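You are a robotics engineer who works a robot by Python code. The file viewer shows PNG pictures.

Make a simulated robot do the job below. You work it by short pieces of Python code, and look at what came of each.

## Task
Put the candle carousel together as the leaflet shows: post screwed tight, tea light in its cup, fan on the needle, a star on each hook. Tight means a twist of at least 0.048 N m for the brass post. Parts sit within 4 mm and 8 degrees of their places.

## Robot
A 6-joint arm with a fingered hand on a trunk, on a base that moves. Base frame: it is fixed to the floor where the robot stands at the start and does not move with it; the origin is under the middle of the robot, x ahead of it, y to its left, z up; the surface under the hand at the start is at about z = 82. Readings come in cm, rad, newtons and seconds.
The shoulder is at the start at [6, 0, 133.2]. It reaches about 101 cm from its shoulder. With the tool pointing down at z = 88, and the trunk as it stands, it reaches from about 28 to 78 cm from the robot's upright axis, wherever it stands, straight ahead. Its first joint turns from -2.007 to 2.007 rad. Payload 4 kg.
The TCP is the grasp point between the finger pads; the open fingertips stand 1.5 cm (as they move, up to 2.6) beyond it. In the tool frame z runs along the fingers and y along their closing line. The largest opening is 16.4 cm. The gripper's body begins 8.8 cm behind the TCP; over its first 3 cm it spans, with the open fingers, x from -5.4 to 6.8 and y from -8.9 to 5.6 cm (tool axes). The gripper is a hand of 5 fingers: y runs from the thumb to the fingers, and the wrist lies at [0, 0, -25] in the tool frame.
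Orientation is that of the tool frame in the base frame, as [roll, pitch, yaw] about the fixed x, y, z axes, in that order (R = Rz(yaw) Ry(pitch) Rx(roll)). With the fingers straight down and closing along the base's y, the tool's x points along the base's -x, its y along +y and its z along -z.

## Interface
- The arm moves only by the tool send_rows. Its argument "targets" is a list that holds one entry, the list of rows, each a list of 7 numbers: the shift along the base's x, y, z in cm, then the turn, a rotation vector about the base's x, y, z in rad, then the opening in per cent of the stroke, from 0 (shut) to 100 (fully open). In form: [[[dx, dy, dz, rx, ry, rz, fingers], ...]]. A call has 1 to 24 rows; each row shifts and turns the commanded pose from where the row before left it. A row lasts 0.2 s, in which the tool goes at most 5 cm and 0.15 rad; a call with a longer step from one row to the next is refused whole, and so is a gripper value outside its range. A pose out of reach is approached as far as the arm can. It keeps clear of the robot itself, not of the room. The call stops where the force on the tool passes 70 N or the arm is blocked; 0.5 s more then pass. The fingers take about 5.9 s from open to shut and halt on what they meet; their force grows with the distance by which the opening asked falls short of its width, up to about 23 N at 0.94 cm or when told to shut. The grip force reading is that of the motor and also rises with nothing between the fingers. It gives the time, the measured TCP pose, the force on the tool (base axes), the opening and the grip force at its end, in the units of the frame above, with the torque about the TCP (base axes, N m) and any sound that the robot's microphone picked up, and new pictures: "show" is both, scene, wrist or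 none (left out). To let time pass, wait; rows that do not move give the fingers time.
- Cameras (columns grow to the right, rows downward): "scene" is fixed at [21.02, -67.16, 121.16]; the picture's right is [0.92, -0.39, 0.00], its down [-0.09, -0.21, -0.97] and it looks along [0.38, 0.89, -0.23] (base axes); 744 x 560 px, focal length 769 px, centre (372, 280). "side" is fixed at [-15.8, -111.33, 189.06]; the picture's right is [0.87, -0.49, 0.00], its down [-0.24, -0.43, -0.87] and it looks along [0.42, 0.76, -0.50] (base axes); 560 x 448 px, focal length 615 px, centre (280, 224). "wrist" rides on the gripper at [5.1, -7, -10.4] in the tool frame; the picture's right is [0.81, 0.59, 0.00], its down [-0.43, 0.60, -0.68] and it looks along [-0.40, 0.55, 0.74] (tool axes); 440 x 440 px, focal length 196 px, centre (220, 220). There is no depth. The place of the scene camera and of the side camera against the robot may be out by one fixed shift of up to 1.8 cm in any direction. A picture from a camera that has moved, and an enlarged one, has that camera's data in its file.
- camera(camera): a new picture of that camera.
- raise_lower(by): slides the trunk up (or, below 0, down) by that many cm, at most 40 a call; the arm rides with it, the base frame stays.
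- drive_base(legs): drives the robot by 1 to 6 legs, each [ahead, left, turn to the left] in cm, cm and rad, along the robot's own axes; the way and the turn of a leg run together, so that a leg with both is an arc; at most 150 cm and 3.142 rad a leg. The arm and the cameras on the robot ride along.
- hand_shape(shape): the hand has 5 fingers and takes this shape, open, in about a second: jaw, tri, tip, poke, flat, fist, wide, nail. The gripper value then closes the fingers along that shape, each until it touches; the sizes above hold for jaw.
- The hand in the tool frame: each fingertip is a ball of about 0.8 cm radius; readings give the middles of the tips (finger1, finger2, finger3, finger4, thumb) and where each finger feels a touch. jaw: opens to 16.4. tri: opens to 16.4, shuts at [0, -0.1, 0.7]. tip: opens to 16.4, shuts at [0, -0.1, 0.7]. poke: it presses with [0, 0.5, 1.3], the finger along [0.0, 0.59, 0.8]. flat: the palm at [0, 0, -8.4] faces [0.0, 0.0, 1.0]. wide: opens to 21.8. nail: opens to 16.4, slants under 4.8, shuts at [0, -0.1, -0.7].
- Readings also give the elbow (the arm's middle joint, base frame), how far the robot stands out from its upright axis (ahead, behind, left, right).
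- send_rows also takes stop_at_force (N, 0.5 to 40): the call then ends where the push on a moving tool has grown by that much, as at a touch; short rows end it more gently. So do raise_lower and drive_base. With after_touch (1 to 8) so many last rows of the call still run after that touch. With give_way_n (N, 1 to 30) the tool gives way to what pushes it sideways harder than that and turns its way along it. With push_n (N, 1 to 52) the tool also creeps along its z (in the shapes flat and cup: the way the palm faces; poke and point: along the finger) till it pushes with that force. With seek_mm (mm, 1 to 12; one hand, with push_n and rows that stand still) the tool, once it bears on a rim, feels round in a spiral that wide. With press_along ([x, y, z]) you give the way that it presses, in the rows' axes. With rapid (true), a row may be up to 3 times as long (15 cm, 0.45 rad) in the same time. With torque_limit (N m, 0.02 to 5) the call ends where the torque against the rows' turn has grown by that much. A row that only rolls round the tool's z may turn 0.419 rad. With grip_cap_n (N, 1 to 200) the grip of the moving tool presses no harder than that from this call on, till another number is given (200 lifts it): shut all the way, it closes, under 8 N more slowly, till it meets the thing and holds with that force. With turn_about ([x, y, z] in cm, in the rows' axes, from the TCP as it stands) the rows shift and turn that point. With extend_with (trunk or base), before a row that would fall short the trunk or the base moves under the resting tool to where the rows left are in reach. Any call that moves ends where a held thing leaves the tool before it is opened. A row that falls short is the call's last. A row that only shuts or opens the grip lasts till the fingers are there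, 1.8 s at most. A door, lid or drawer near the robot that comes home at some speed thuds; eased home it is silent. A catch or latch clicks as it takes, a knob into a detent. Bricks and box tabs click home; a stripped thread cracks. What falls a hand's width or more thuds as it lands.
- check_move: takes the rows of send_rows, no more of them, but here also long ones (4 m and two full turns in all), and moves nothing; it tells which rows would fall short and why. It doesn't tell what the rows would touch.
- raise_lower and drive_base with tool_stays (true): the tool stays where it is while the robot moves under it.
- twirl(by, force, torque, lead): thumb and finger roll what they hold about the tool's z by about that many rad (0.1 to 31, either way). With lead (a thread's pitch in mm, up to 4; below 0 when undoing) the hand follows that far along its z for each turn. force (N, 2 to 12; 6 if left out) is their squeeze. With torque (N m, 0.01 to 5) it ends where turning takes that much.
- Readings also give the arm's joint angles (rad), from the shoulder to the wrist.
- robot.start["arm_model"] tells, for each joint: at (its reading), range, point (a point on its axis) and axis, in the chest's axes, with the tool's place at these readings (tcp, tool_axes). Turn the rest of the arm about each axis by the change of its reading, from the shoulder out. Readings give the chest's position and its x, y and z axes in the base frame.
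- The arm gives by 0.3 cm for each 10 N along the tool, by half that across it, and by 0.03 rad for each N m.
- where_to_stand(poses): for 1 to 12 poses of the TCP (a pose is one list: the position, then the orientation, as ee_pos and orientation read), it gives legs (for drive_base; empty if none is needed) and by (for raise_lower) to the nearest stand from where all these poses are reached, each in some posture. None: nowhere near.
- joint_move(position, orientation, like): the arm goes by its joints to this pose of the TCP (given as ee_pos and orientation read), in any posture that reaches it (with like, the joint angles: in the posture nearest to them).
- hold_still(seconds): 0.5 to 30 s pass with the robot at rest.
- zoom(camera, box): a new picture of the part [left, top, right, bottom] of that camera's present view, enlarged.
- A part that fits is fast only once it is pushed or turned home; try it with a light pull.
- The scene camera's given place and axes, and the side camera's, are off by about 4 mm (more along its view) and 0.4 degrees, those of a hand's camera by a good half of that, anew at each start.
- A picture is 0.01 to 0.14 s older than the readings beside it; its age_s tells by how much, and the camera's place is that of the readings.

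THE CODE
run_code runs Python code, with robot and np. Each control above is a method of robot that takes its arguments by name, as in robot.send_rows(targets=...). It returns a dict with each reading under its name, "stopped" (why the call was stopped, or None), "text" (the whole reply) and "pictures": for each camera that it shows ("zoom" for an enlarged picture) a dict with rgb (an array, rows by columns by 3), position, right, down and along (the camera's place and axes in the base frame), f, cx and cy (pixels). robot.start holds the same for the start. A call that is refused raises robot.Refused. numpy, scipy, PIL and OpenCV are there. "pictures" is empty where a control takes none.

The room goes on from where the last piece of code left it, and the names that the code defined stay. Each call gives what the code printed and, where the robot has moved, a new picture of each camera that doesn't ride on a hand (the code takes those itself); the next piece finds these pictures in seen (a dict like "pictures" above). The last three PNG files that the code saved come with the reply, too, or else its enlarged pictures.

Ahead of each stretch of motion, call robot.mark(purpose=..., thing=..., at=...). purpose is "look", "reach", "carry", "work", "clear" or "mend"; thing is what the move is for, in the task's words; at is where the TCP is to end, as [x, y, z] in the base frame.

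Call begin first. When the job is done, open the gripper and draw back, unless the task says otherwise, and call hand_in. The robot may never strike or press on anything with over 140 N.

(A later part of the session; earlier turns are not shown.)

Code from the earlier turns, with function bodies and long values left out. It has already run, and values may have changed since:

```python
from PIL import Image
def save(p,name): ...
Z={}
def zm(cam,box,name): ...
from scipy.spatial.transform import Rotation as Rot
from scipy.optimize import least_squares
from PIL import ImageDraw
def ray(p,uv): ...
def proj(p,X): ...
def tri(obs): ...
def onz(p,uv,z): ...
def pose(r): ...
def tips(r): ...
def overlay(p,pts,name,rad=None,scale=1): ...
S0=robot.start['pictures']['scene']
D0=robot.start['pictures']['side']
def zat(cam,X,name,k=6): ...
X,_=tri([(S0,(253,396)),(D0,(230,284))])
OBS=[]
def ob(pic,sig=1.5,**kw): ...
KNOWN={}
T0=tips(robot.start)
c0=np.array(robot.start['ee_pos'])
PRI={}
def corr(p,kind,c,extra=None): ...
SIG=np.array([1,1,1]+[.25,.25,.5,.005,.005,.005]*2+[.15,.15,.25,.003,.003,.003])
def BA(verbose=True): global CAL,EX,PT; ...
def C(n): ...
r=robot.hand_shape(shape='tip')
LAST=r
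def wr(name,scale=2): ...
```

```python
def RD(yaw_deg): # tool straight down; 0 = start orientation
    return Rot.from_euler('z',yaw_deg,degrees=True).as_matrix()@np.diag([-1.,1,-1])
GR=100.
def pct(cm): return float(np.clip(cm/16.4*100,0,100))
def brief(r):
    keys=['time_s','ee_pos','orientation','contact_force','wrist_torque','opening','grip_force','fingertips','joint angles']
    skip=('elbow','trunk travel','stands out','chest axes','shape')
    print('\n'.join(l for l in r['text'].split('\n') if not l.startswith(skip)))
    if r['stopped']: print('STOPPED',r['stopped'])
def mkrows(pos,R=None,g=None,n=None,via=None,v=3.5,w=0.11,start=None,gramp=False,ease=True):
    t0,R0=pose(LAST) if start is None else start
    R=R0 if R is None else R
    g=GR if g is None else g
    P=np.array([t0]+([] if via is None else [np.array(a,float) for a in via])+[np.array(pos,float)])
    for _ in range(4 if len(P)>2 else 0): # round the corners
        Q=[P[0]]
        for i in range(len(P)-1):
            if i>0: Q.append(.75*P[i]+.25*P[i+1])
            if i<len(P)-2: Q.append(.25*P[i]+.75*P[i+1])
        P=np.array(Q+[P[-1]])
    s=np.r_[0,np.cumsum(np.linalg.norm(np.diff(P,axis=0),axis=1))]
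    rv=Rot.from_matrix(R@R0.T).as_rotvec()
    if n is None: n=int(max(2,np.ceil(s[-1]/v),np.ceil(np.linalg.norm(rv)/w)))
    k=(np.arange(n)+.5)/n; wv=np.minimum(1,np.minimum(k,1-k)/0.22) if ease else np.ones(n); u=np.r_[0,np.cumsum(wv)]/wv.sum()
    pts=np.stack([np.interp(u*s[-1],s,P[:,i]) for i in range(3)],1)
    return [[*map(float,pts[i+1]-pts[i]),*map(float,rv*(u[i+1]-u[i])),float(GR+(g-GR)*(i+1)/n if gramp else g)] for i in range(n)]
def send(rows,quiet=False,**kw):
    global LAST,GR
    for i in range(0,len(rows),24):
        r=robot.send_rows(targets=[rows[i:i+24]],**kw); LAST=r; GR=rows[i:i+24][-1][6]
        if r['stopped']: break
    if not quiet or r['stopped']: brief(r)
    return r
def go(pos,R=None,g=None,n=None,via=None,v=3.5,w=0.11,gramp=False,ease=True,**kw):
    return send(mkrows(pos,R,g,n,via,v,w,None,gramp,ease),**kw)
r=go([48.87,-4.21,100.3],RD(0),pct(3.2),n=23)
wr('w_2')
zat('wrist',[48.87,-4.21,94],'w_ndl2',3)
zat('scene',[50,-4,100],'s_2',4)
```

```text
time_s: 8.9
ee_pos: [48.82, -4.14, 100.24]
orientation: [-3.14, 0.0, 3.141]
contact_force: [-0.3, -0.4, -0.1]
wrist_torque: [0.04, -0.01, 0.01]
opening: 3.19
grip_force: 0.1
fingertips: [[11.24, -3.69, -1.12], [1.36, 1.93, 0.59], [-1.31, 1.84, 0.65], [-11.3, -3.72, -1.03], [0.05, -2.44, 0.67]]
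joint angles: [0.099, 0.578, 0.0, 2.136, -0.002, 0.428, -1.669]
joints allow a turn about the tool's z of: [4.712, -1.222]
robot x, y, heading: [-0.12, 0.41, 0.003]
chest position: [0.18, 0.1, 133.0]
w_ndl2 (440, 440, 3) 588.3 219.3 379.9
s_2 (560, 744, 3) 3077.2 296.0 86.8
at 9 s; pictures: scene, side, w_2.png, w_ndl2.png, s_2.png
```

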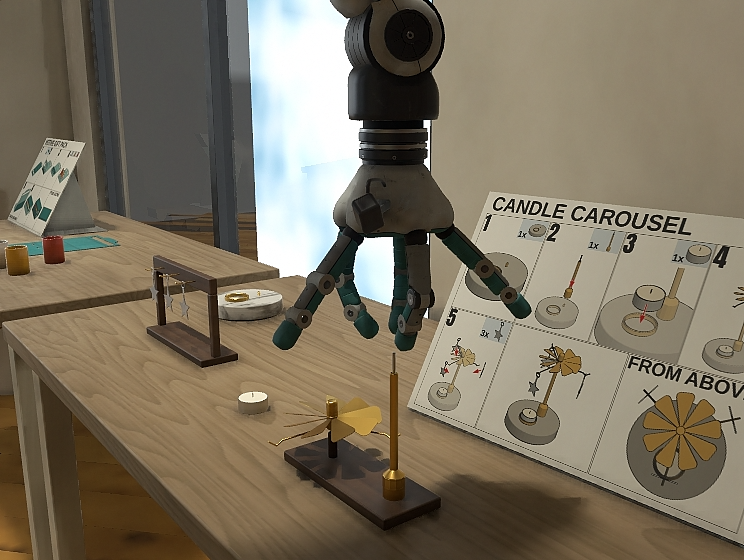

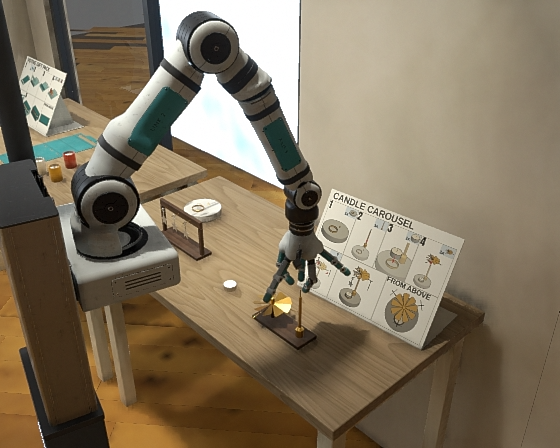

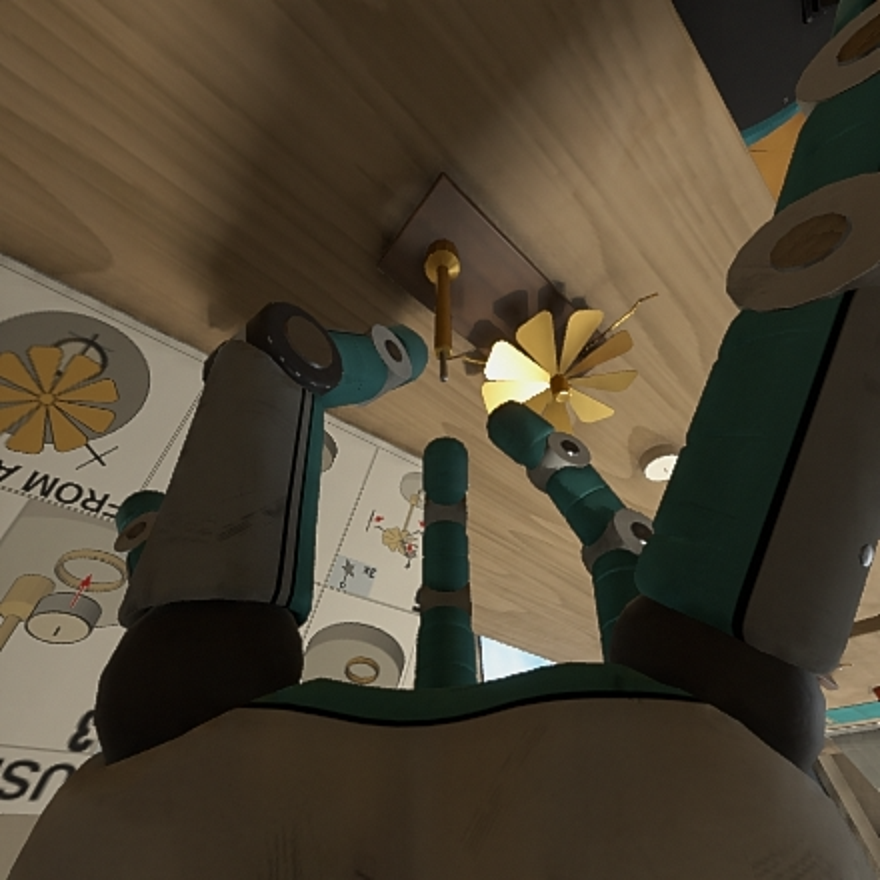

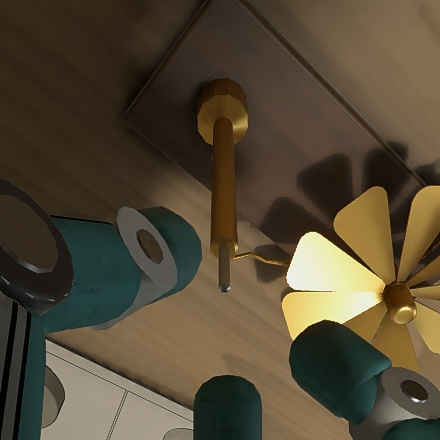

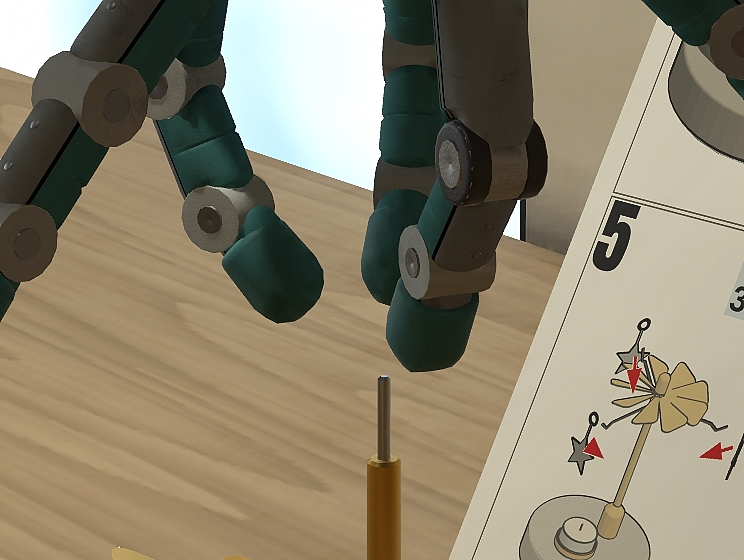

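```python
zat('wrist',[48.87,-4.21,96.5],'w_ndl3',8)
zat('wrist',[45,6,87],'w_fan3',4)
zat('wrist',PT['leaf'],'w_leaf3',5)
for n in ['needle','shoulder']: print(n,proj(C('w_ndl3'),PT[n]))
for n in ['hookA','hookC','valA']: print(n,proj(C('w_fan3'),PT[n]))
print(proj(C('w_leaf3'),PT['leaf']))
```

```text
w_ndl3 (440, 440, 3) 1569.2 216.8 532.8
w_fan3 (440, 440, 3) 784.6 -41.2 371.2
w_leaf3 (440, 440, 3) 980.8 151.5 114.5
needle [223.161 286.459]
shoulder [222.648 181.957]
hookA [389.304  77.377]
hookC [215.059 389.141]
valA [351.488  95.294]
[222.176 222.268]
at 9 s; pictures: w_ndl3.png, w_fan3.png, w_leaf3.png
```

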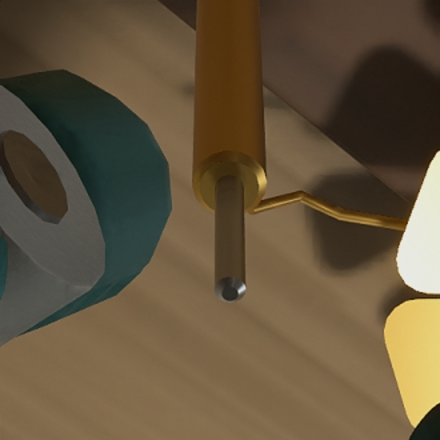

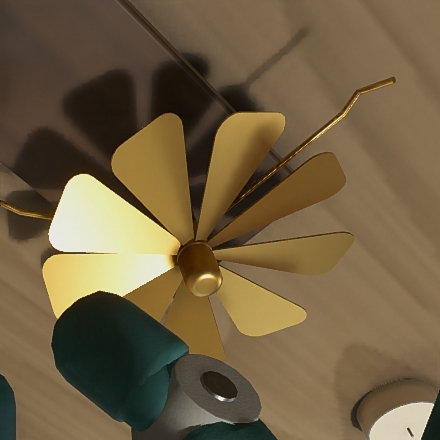

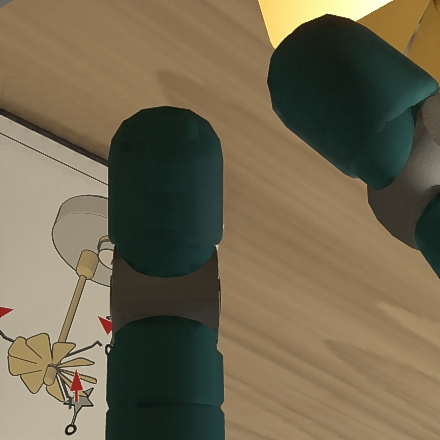

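```python
ob('w_ndl3',1.5,needle=(230.5,291.5),shoulder=(230,184),hookB=(255,209)); ob('w_fan3',1,hookA=(395,80),valA=(358,93),wick=(412.5,435),wick0=(408,427))
BA(False); print(PT['needle'],PT['hookA'],PT['wick0'],PT['stud'])
px,py=PT['needle'][:2]
robot.mark(purpose='reach',thing='brass post',at=[px,py,91.3])
r=go([px,py,91.3],RD(0),pct(2.0),n=7)
r=send([[0,0,0,0,0,0,0]]*2,grip_cap_n=15)
zat('wrist',[px,py,89],'w_g1',3)
zat('scene',[50,-4,90],'s_g1',3.5)
```

```text
cost 17.455980503534164 cal [-0.703  0.75  -0.329 -0.19   0.113  0.575  0.001 -0.001  0.008  0.133 -0.072 -0.481 -0.002 -0.001  0.001 -0.017 -0.142  0.169 -0.001 -0.002 -0.001]
[48.845 -4.195 97.652] [38.804  4.267 87.017] [42.525 25.147 83.53 ] [55.878 71.543 85.443]
time_s: 10.7
ee_pos: [48.67, -4.42, 91.33]
orientation: [3.135, -0.002, -3.141]
contact_force: [0.1, -0.9, -0.4]
wrist_torque: [0.0, -0.03, -0.01]
opening: 2.03
grip_force: 0.0
fingertips: [[11.24, -3.69, -1.12], [1.13, 1.54, 0.73], [-1.13, 1.48, 0.6], [-11.37, -3.59, -1.14], [-0.01, -1.76, 0.65]]
joint angles: [0.106, 0.819, 0.0, 2.056, 0.026, 0.267, -1.703]
joints allow a turn about the tool's z of: [4.712, -1.222]
robot x, y, heading: [-0.12, 0.41, 0.003]
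chest position: [0.22, 0.06, 133.16]
time_s: 12.6
ee_pos: [48.69, -4.43, 91.33]
orientation: [3.135, -0.002, -3.141]
contact_force: [-0.3, 0.5, 0.7]
mean force: [-0.18, 0.14, 0.36]
wrist_torque: [0.01, 0.01, 0.0]
opening: 0.41
grip_force: 11.3
fingertips: [[10.01, -3.29, 0.05], [0.53, 0.7, 0.59], [-0.62, 0.84, 0.72], [-10.0, -3.22, -0.04], [-0.05, -0.86, 0.59]]
touch: [-, [0.09, 0.36, 0.6], [-0.32, 0.4, 0.64], -, [0.04, -0.29, 0.61]]
joint angles: [0.106, 0.819, 0.0, 2.058, 0.026, 0.265, -1.703]
joints allow a turn about the tool's z of: [4.712, -1.222]
robot x, y, heading: [-0.12, 0.41, 0.003]
chest position: [0.23, 0.06, 133.16]
w_g1 (440, 440, 3) 588.3 213.3 305.8
s_g1 (560, 744, 3) 2692.2 307.6 -234.1
at 13 s; pictures: scene, side, w_g1.png, s_g1.png
```

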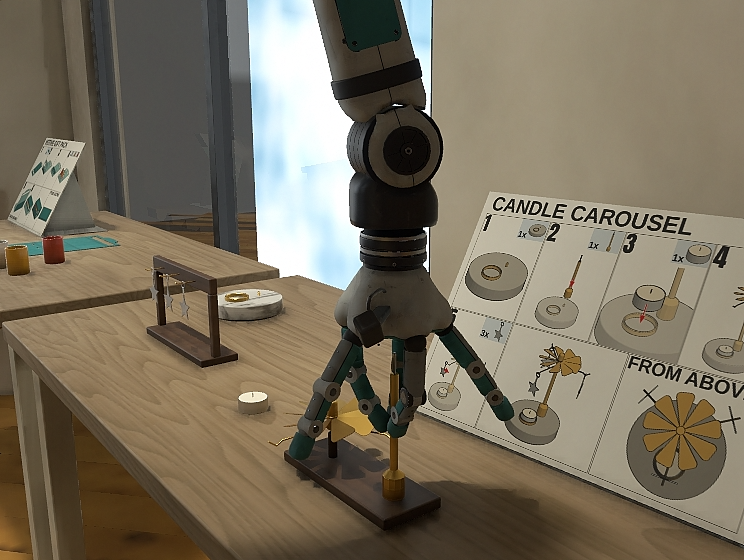

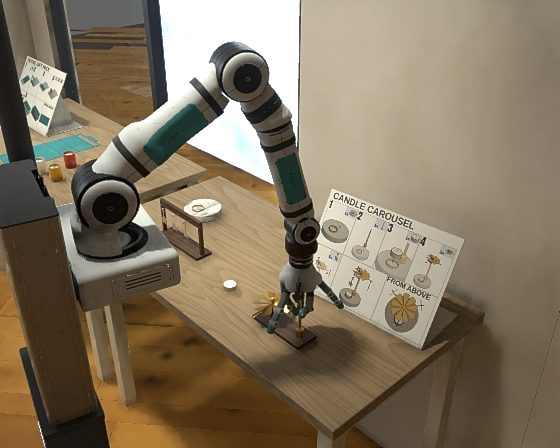

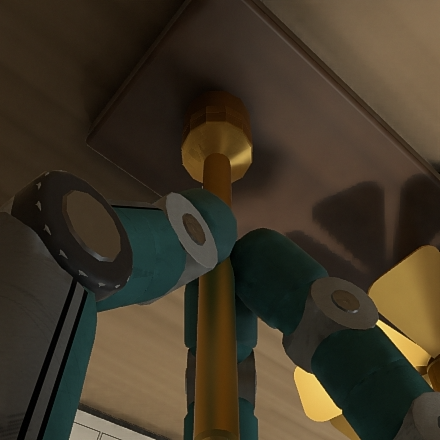

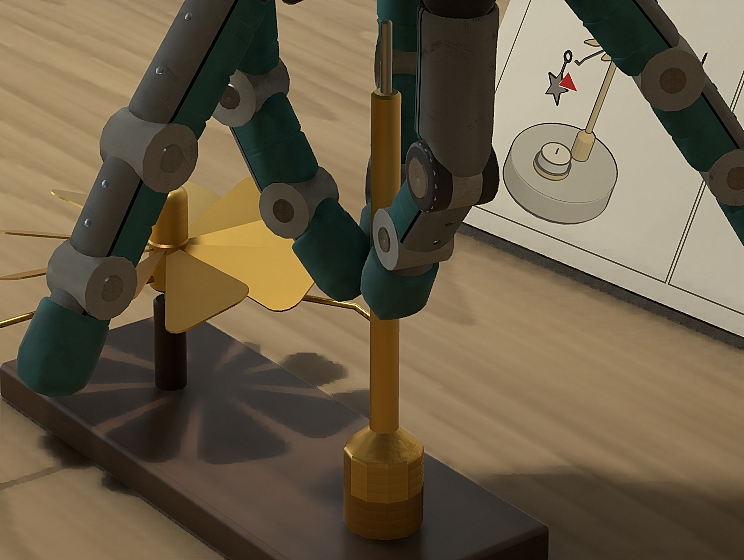

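```python
G_POST=LAST
t,R=pose(LAST)
robot.mark(purpose='carry',thing='brass post',at=[55.9,71.5,95])
r=go(t+[0,0,11.5],RD(0),n=9)
zat('scene',pose(r)[0]+[1,-.5,-2],'s_l1',3.5)
zat('wrist',pose(r)[0]+[0,0,-2],'w_l1',3)
ok=r['opening']>0.3 and r['grip_force']>5
if ok:
    r=robot.drive_base(legs=[[0,40,0]]); LAST=r; brief(r)
    print({k:v['position'] for k,v in r['pictures'].items()})
    wr('w_3')
```

```text
time_s: 14.9
ee_pos: [48.78, -4.31, 102.94]
orientation: [-3.139, -0.004, 3.141]
contact_force: [-0.8, 0.5, -0.5]
wrist_torque: [0.03, -0.01, 0.01]
opening: 0.43
grip_force: 15.3
fingertips: [[8.97, -2.91, 0.48], [0.53, 0.7, 0.59], [-0.6, 0.77, 0.64], [-8.97, -2.93, 0.49], [-0.05, -0.86, 0.59]]
touch: [-, [0.1, 0.33, 0.63], [-0.26, 0.34, 0.66], -, [-0.02, -0.3, 0.57]]
joint angles: [0.101, 0.51, 0.0, 2.149, -0.005, 0.485, -1.667]
joints allow a turn about the tool's z of: [4.712, -1.222]
robot x, y, heading: [-0.12, 0.41, 0.003]
chest position: [0.2, 0.06, 133.16]
s_l1 (560, 744, 3) 2692.2 300.3 135.5
w_l1 (440, 440, 3) 588.3 218.5 301.1
time_s: 17.6
ee_pos: [48.84, 35.41, 102.92]
orientation: [-3.138, 0.005, 3.141]
contact_force: [0.0, -0.7, -0.8]
wrist_torque: [0.01, 0.03, 0.0]
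opening: 0.43
grip_force: 15.0
fingertips: [[8.97, -2.91, 0.48], [0.53, 0.7, 0.59], [-0.6, 0.77, 0.64], [-8.97, -2.93, 0.49], [-0.05, -0.86, 0.59]]
touch: [-, [0.09, 0.23, 0.6], [-0.3, 0.43, 0.58], -, [0.04, -0.27, 0.55]]
joint angles: [0.103, 0.51, 0.0, 2.152, -0.003, 0.475, -1.67]
robot x, y, heading: [-0.15, 40.21, 0.001]
chest position: [0.27, 39.78, 133.14]
{'scene': array([ 21.02, -67.16, 121.16])}
at 18 s; pictures: scene, side, s_l1.png, w_l1.png, w_3.png
```

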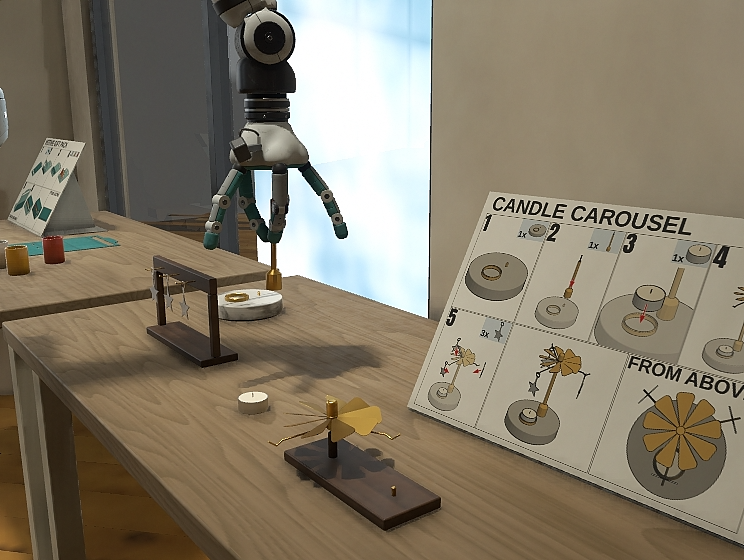

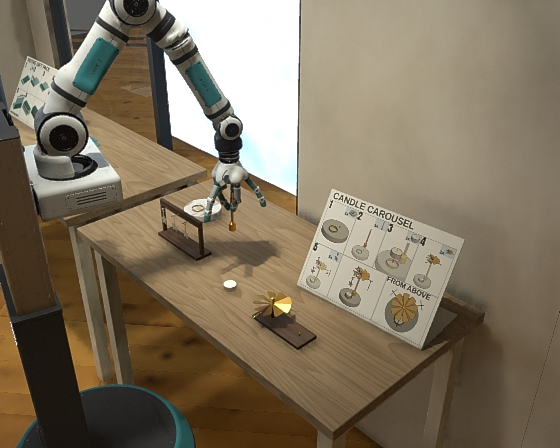

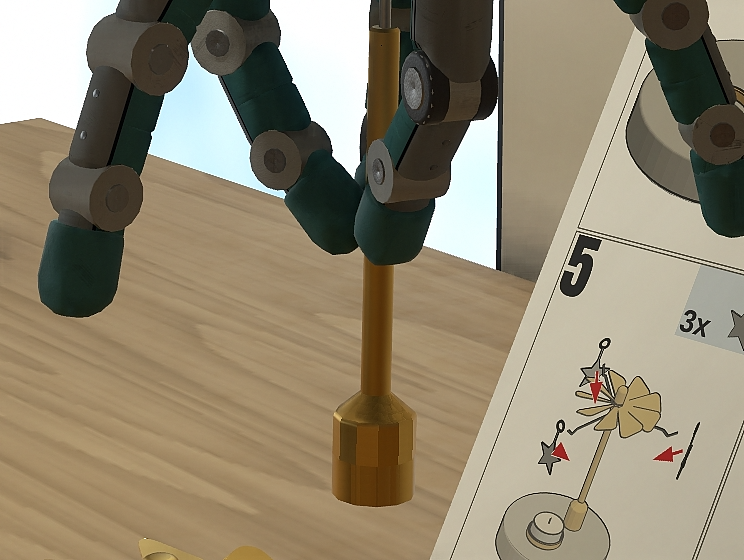

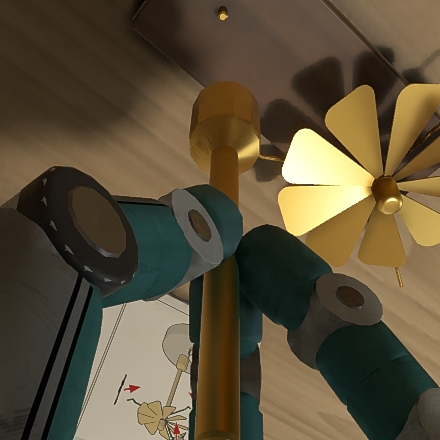

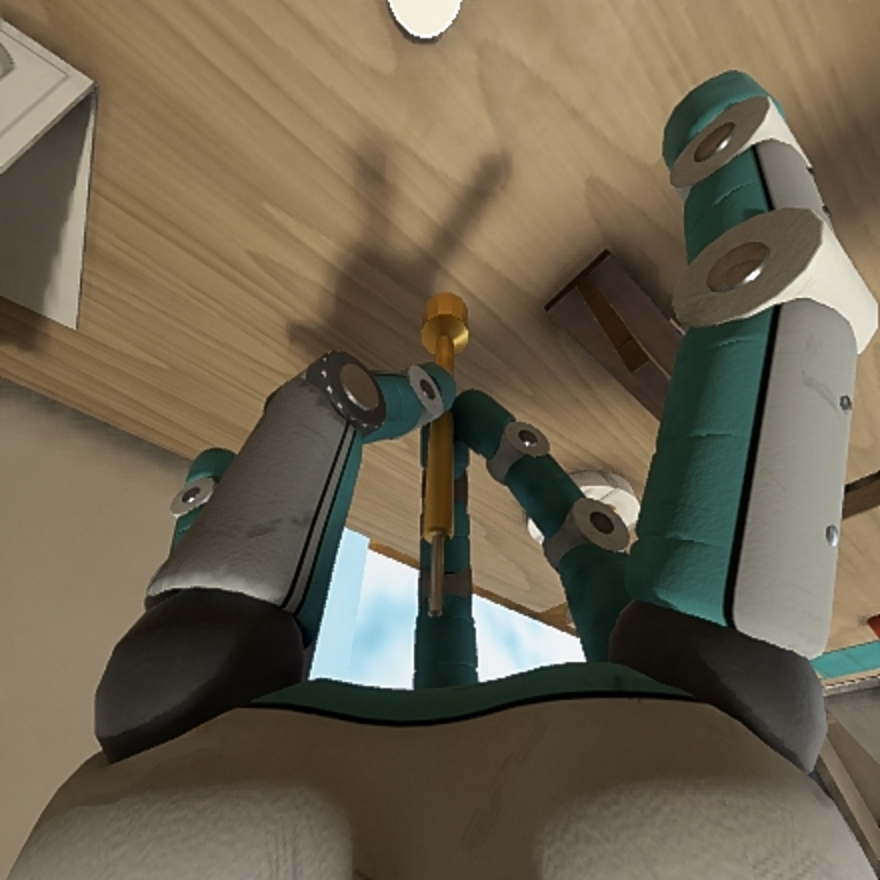

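```python
zat('wrist',PT['leaf'],'w_leaf4',6)
robot.mark(purpose='carry',thing='brass post',at=[55.9,71.5,96.7])
r=go([55.9,71.5,96.7],RD(-68),via=[[55,64,101]],v=2.6)
wr('w_4')
zat('scene',[57.4,72.6,87],'s_5',10)
zat('side',[57.4,72.6,87],'d_5',12)
zat('wrist',[55.9,71.5,87],'w_5',5)
```

```text
w_leaf4 (440, 440, 3) 1177.4 1245.6 1281.6
time_s: 21.2
ee_pos: [55.73, 71.63, 96.54]
orientation: [-3.139, 0.001, 1.952]
contact_force: [0.4, -0.8, -0.5]
wrist_torque: [0.02, 0.02, 0.01]
opening: 0.43
grip_force: 15.2
fingertips: [[8.97, -2.91, 0.48], [0.53, 0.7, 0.59], [-0.6, 0.77, 0.64], [-8.97, -2.93, 0.49], [-0.05, -0.86, 0.59]]
touch: [-, [0.12, 0.37, 0.57], [-0.33, 0.41, 0.6], -, [-0.03, -0.31, 0.65]]
joint angles: [-0.567, 0.932, 0.0, 1.539, -0.002, 0.67, 0.185]
joints allow a turn about the tool's z of: [2.793, -3.142]
robot x, y, heading: [-0.15, 40.22, 0.001]
chest position: [0.22, 40.25, 133.21]
s_5 (560, 744, 3) 7692.9 1501.0 265.0
d_5 (448, 560, 3) 7379.9 1145.2 531.6
w_5 (440, 440, 3) 980.8 221.5 564.5
at 21 s; pictures: scene, side, s_5.png, d_5.png, w_5.png
```

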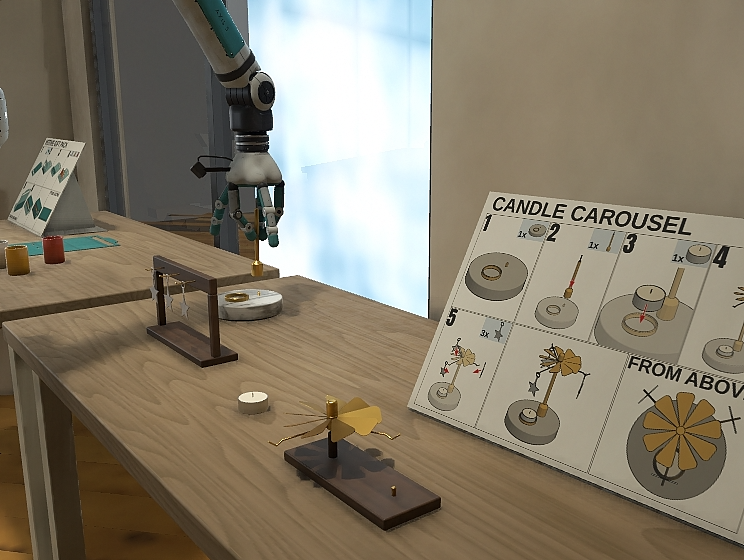

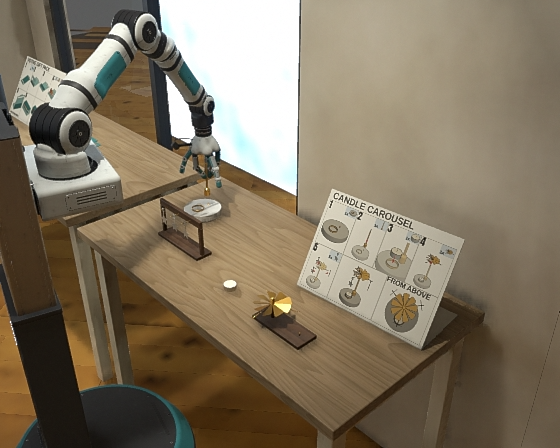

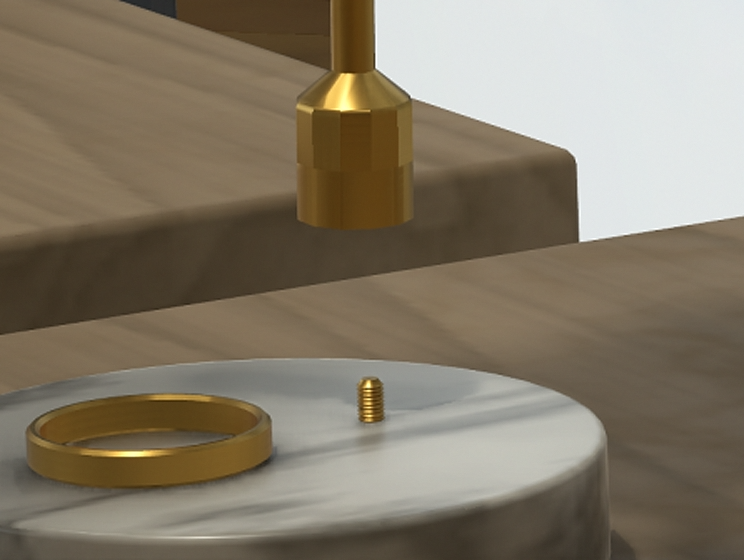

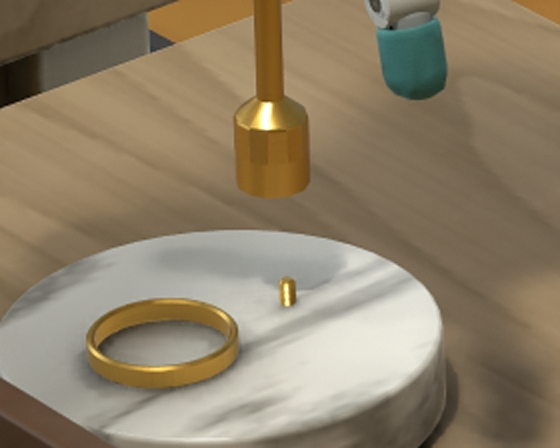

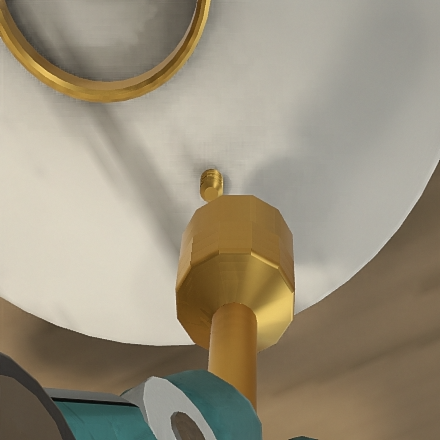

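```python
t,R=pose(LAST)
zat('wrist',[55.9,71.8,87.3],'w_5b',9)
zat('wrist',t+[0,0,4.2],'w_5c',4)
zat('scene',[57.1,72.6,95],'s_5b',6)
```

```text
w_5b (440, 440, 3) 1765.0 198.0 835.0
w_5c (440, 440, 3) 784.6 220.8 74.0
s_5b (560, 744, 3) 4615.8 1067.4 518.5
at 21 s; pictures: w_5b.png, w_5c.png, s_5b.png
```

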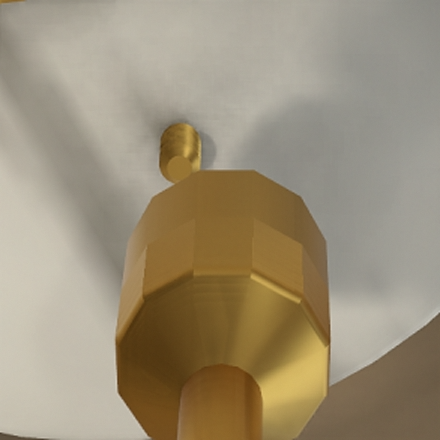

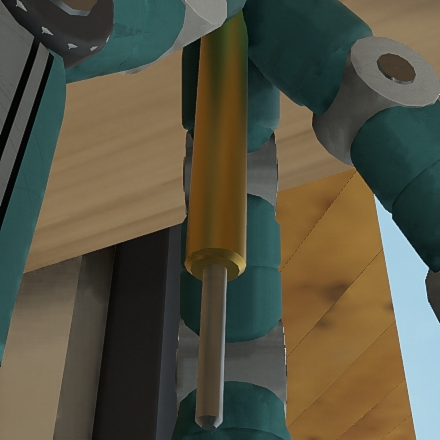

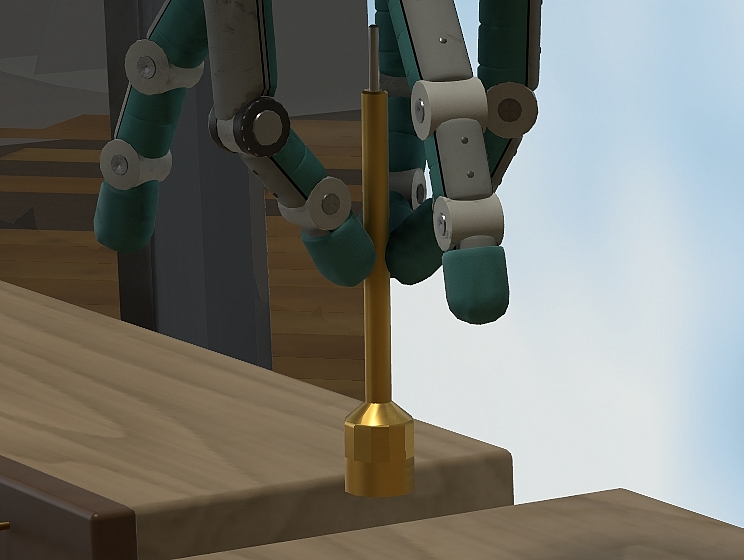

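```python
save(Z['w_leaf4'],'w_leaf4.png')
wr('w_4')
zat('wrist',[52,70.5,85],'w_5d',5)
```

```text
w_5d (440, 440, 3) 980.8 316.5 778.0
at 21 s; pictures: w_leaf4.png, w_4.png, w_5d.png
```

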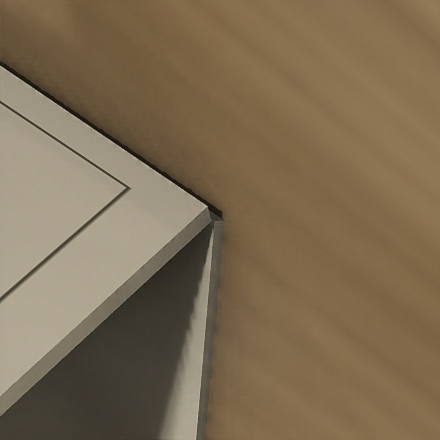

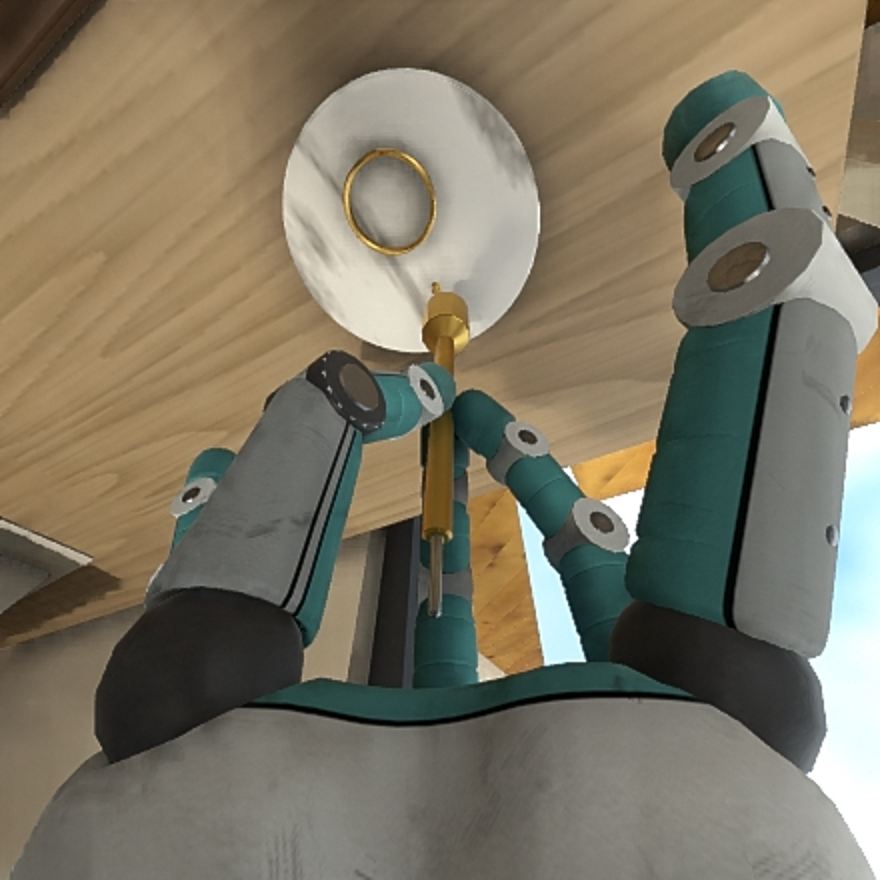

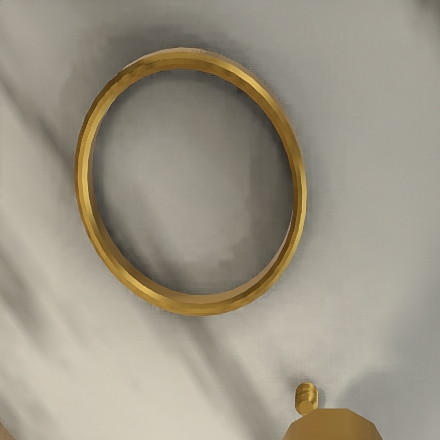

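```python
ob('w_leaf4',4,leaf=(207,206))
ob('s_5',1,stud=(370.5,379),stud0=(371.5,420),neck5=(353.3,69),foot5=(355.5,219))
ob('d_5',1.2,stud=(287,280),stud0=(288,303),neck5=(270.5,96),foot5=(273.5,179))
ob('w_5b',1,stud=(179,168.5),stud0=(181,142))
ob('w_5b',2,neck5=(221.5,399))
ob('w_5c',1.5,ndl5=(208.5,426),sh5=(215,267))
ob('s_5b',1,ndl5=(373.7,26),sh5=(374.5,91.5))
BA(False)
for n in ['stud','stud0','foot5','neck5','sh5','ndl5','wick0','peg1']: print(n,PT[n])
ax=PT['sh5']-PT['neck5'];ax/=np.linalg.norm(ax);print('axis',ax, np.linalg.norm(PT['ndl5']-PT['foot5']))
t,R=pose(LAST); print('in tool',R.T@(PT['ndl5']-t),R.T@(PT['sh5']-t),R.T@(PT['neck5']-t),R.T@(PT['foot5']-t))
def circ(c,r,n=(0,0,1),k=48):
    n=np.array(n,float);n/=np.linalg.norm(n);a=np.cross(n,[1,0,0] if abs(n[0])<.9 else [0,1,0]);a/=np.linalg.norm(a);b=np.cross(n,a)
    th=np.linspace(0,2*np.pi,k+1)[:,None];return np.array(c)+r*(np.cos(th)*a+np.sin(th)*b)
def lines(name,L,scale=2,p=None):
    p=C(name) if p is None else p;im=Image.fromarray(p['rgb']);im=im.resize((im.width*scale,im.height*scale),Image.BICUBIC);d=ImageDraw.Draw(im)
    for l in L: d.line([tuple(u) for u in proj(p,l)*scale],fill=(255,0,0),width=1)
    im.save(name+'_o.png')
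def fitcirc(P):
    P=np.array(P);s=least_squares(lambda x:np.linalg.norm(P[:,:2]-x[:2],axis=1)-x[2],[*P[:,:2].mean(0),2]);return s.x,np.abs(s.fun).max()
zb=PT['stud0'][2]
cc,e=fitcirc([onz(C('w_5d'),uv,zb+0.6) for uv in [(75,175),(307,190),(197,316),(110,275),(280,275),(103,88),(275,92)]]);print('cup',cc,e,np.linalg.norm(cc[:2]-PT['stud'][:2]))
CUP=np.r_[cc[:2],zb]
foot=PT['neck5']-ax*2.85
L=[circ(foot,1.08,ax),circ(foot+ax*2.05,1.08,ax),circ(PT['neck5'],.4,ax),circ(CUP+[0,0,.6],cc[2]),circ(CUP,cc[2]-.25)]
lines('w_5b',L);lines('w_5d',L);lines('s_5',L,1)
```

```text
cost 19.99405103548531 cal [-0.673  0.86  -0.354 -0.165  0.111  0.517  0.001 -0.001  0.007  0.109 -0.073 -0.409 -0.003 -0.001 -0.    -0.028 -0.136  0.186 -0.    -0.002 -0.001]
  big w_ndl3 hookB [-3.03  -1.489]
stud [55.825 71.226 85.49 ]
stud0 [55.817 71.242 84.691]
foot5 [55.922 72.165 88.369]
neck5 [55.871 71.733 91.327]
sh5 [ 56.07   71.434 101.01 ]
ndl5 [ 56.122  71.371 103.036]
wick0 [42.533 25.049 83.559]
peg1 [37.102 47.589 94.17 ]
axis [ 0.021 -0.031  0.999] 14.690097572546515
in tool [-0.393  0.25  -6.496] [-0.312  0.231 -4.471] [0.048 0.183 5.213] [0.433 0.399 8.17 ]
cup [51.332 70.103  2.251] 0.06024442681037989 4.631993288888941
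at 21 s; pictures: w_5b_o.png, w_5d_o.png, s_5_o.png
```

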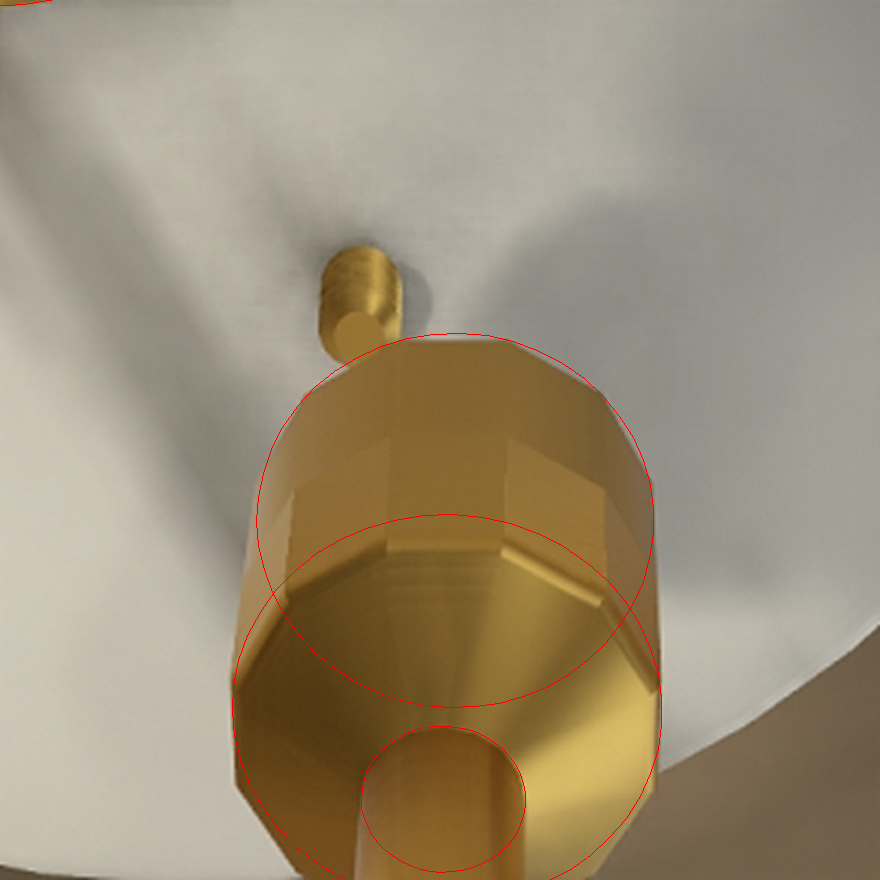

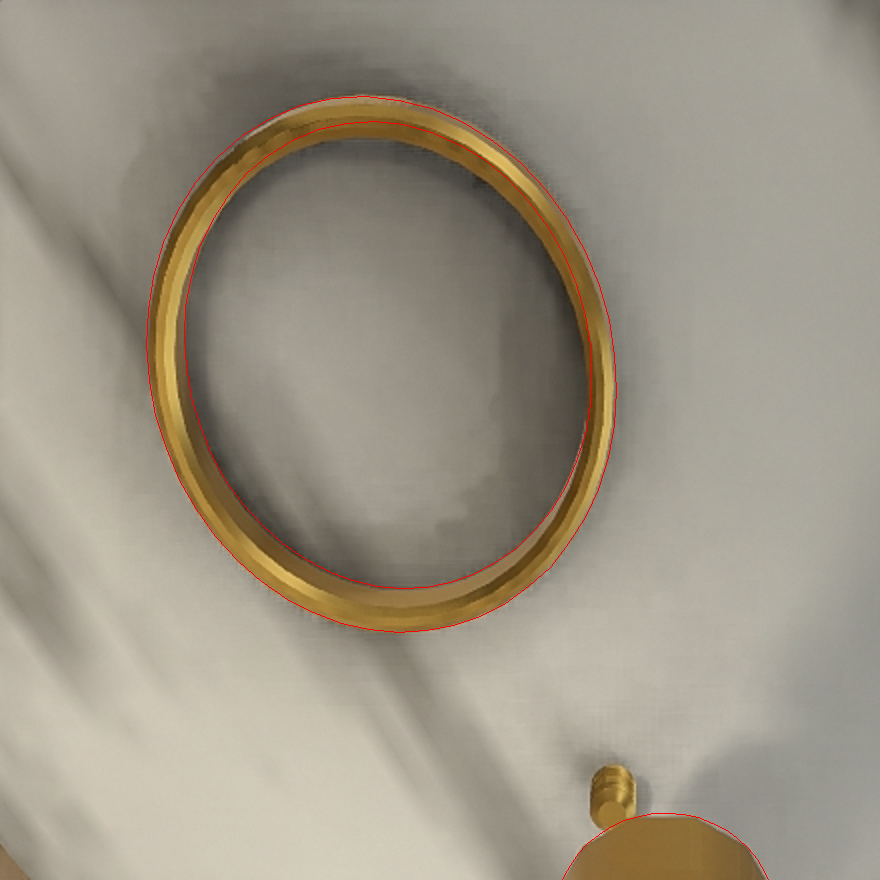

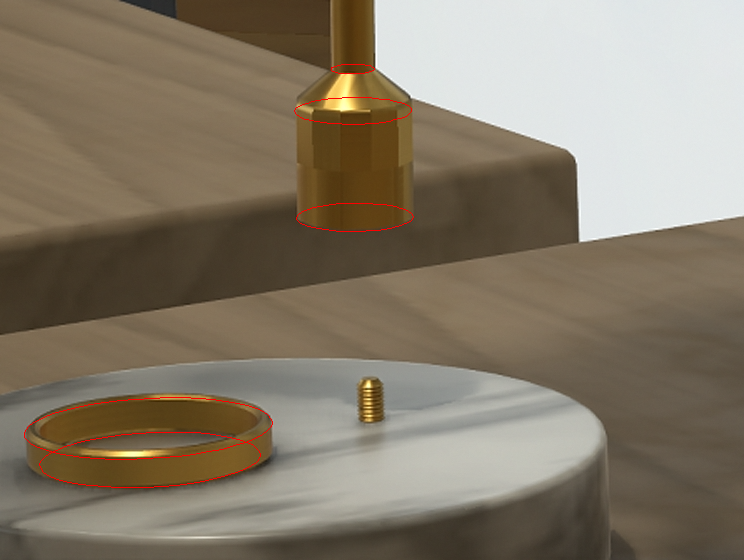

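```python
t,R=pose(LAST)
foot_t=R.T@(foot-t); ax_t=R.T@ax
rv=np.cross(ax,[0,0,1]); R1=Rot.from_rotvec(rv).as_matrix()@R
STUD=np.r_[(PT['stud'][:2]+PT['stud0'][:2])/2,PT['stud'][2]]
tg=STUD+[0,0,0.35]-R1@foot_t; print(tg,foot_t)
robot.mark(purpose='carry',thing='brass post',at=list(map(float,tg-[0,0,.5])))
r=go(tg,R1,n=6)
zat('scene',[57.4,72.6,86],'s_6',12)
zat('wrist',[55.8,71.2,86.5],'w_6',9)
t,R=pose(LAST); f1=t+R@foot_t; a1=R@ax_t; print(f1,a1)
L=[circ(np.r_[STUD[:2],f1[2]],1.08),circ(np.r_[STUD[:2],f1[2]+2.85],.4)]
lines('w_6',L);lines('s_6',L,1)
```

```text
[55.573 71.292 93.9  ] [0.154 0.168 8.061]
time_s: 22.9
ee_pos: [55.5, 71.32, 94.05]
orientation: [3.134, 0.033, 1.953]
contact_force: [0.2, -0.2, -1.3]
wrist_torque: [-0.02, 0.03, 0.0]
opening: 0.43
grip_force: 14.8
fingertips: [[8.97, -2.91, 0.48], [0.53, 0.7, 0.59], [-0.6, 0.77, 0.64], [-8.97, -2.93, 0.49], [-0.05, -0.86, 0.59]]
touch: [-, [0.12, 0.25, 0.58], [-0.28, 0.41, 0.54], -, [0.02, -0.37, 0.62]]
joint angles: [-0.576, 0.981, 0.0, 1.532, -0.054, 0.625, 0.237]
joints allow a turn about the tool's z of: [2.618, -3.142]
robot x, y, heading: [-0.15, 40.22, 0.001]
chest position: [0.23, 40.25, 133.21]
s_6 (560, 744, 3) 9224.9 1723.4 201.5
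w_6 (440, 440, 3) 1765.0 203.8 776.5
[55.755 71.302 85.99 ] [-0.001 -0.005  1.   ]
at 23 s; pictures: scene, side, w_6.png, w_6_o.png, s_6_o.png
```

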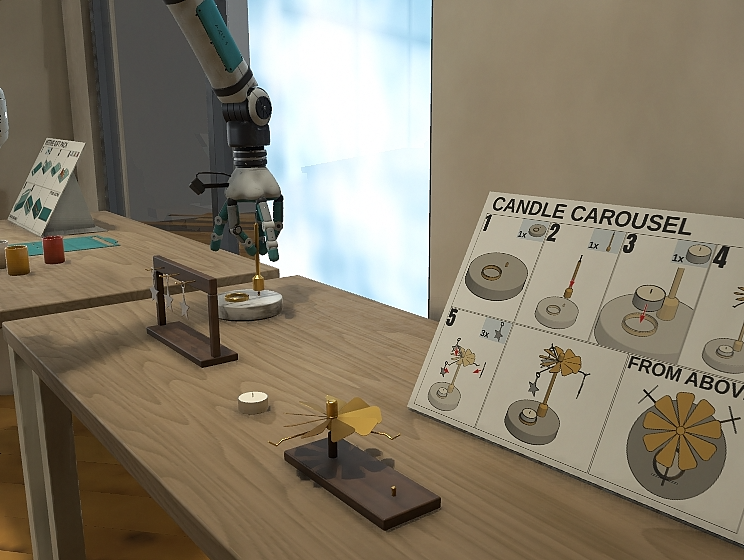

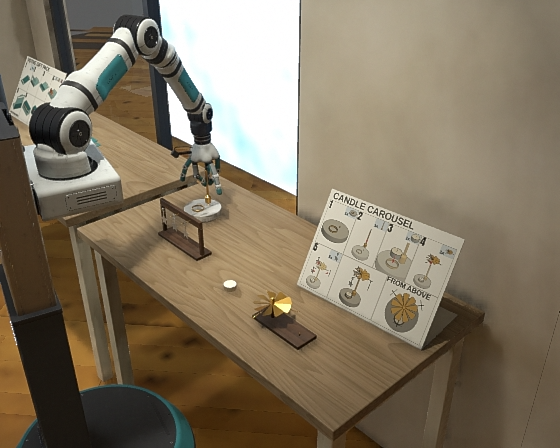

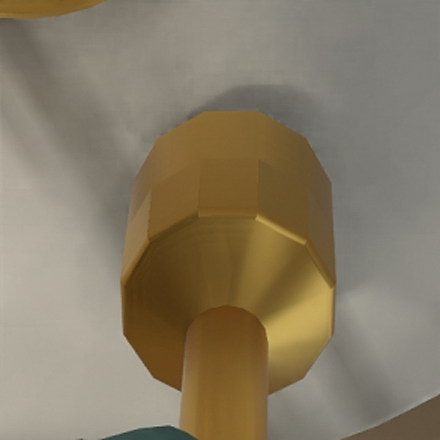

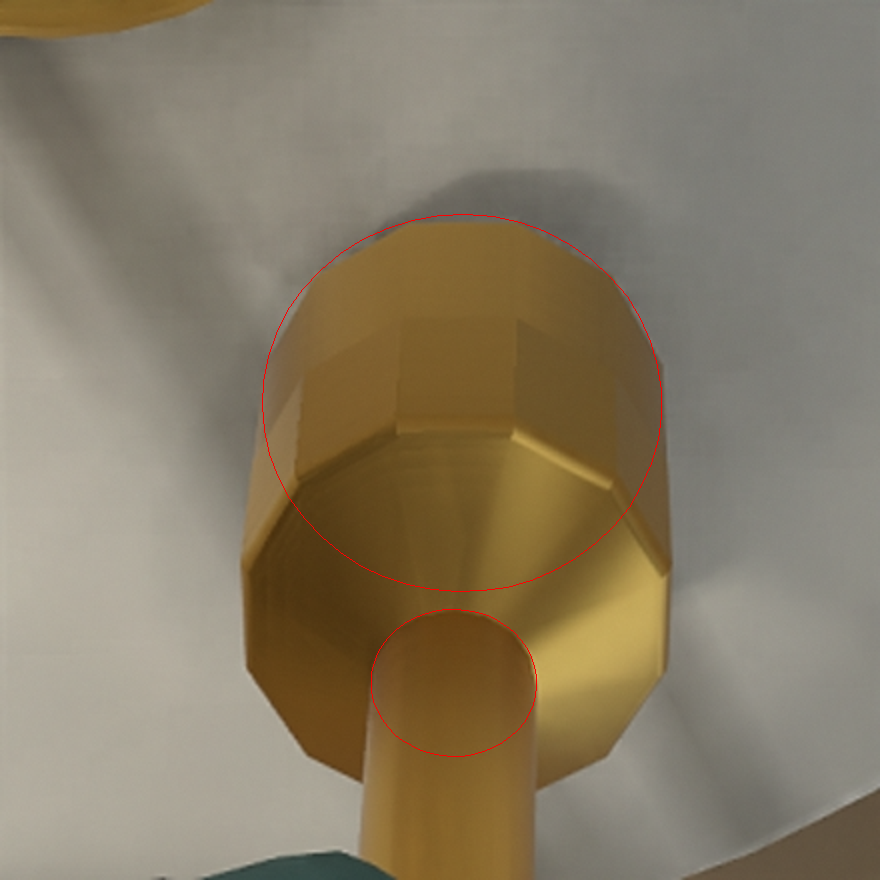

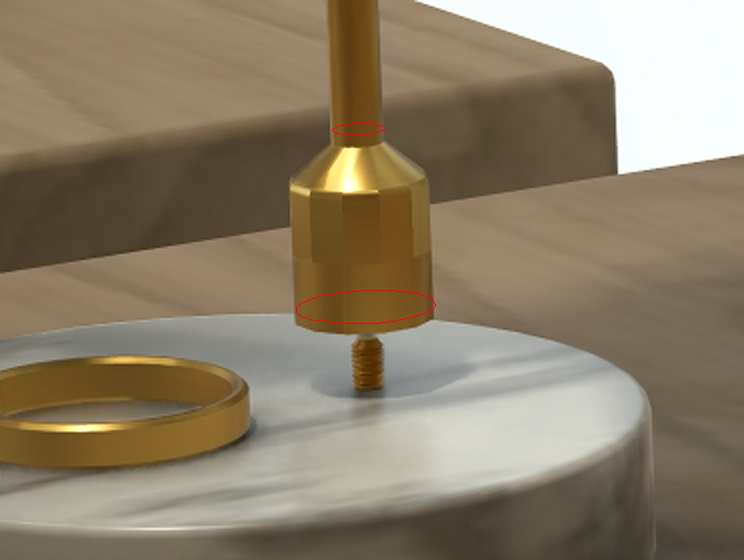

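```python
r=send([[0.04,-0.01,-0.15,0,0,0,0]]+[[0,0,-0.1,0,0,0,0]]*8,stop_at_force=2.5)
zat('scene',[57.4,72.6,86],'s_7',12)
zat('side',[57.4,72.6,86],'d_7',14)
L=[circ(np.r_[STUD[:2],STUD[2]],1.08),circ(np.r_[STUD[:2],STUD[2]+2.85],.4)]
lines('s_7',L,1)
```

```text
time_s: 25.2
ee_pos: [55.71, 71.32, 93.14]
orientation: [3.134, 0.033, 1.953]
contact_force: [-0.3, 0.4, 1.1]
wrist_torque: [-0.04, 0.04, -0.01]
opening: 0.45
grip_force: 14.8
fingertips: [[8.97, -2.91, 0.48], [0.53, 0.7, 0.59], [-0.58, 0.75, 0.62], [-8.97, -2.93, 0.49], [-0.05, -0.86, 0.59]]
touch: [-, [0.05, 0.34, 0.56], [-0.34, 0.37, 0.57], -, [-0.05, -0.4, 0.57]]
joint angles: [-0.576, 1.0, 0.0, 1.52, -0.054, 0.618, 0.237]
joints allow a turn about the tool's z of: [2.618, -3.142]
robot x, y, heading: [-0.15, 40.22, 0.001]
chest position: [0.2, 40.25, 133.21]
s_7 (560, 744, 3) 9224.9 1723.4 201.5
d_7 (448, 560, 3) 8616.1 1288.0 548.8
at 25 s; pictures: scene, side, s_7.png, d_7.png, s_7_o.png
```

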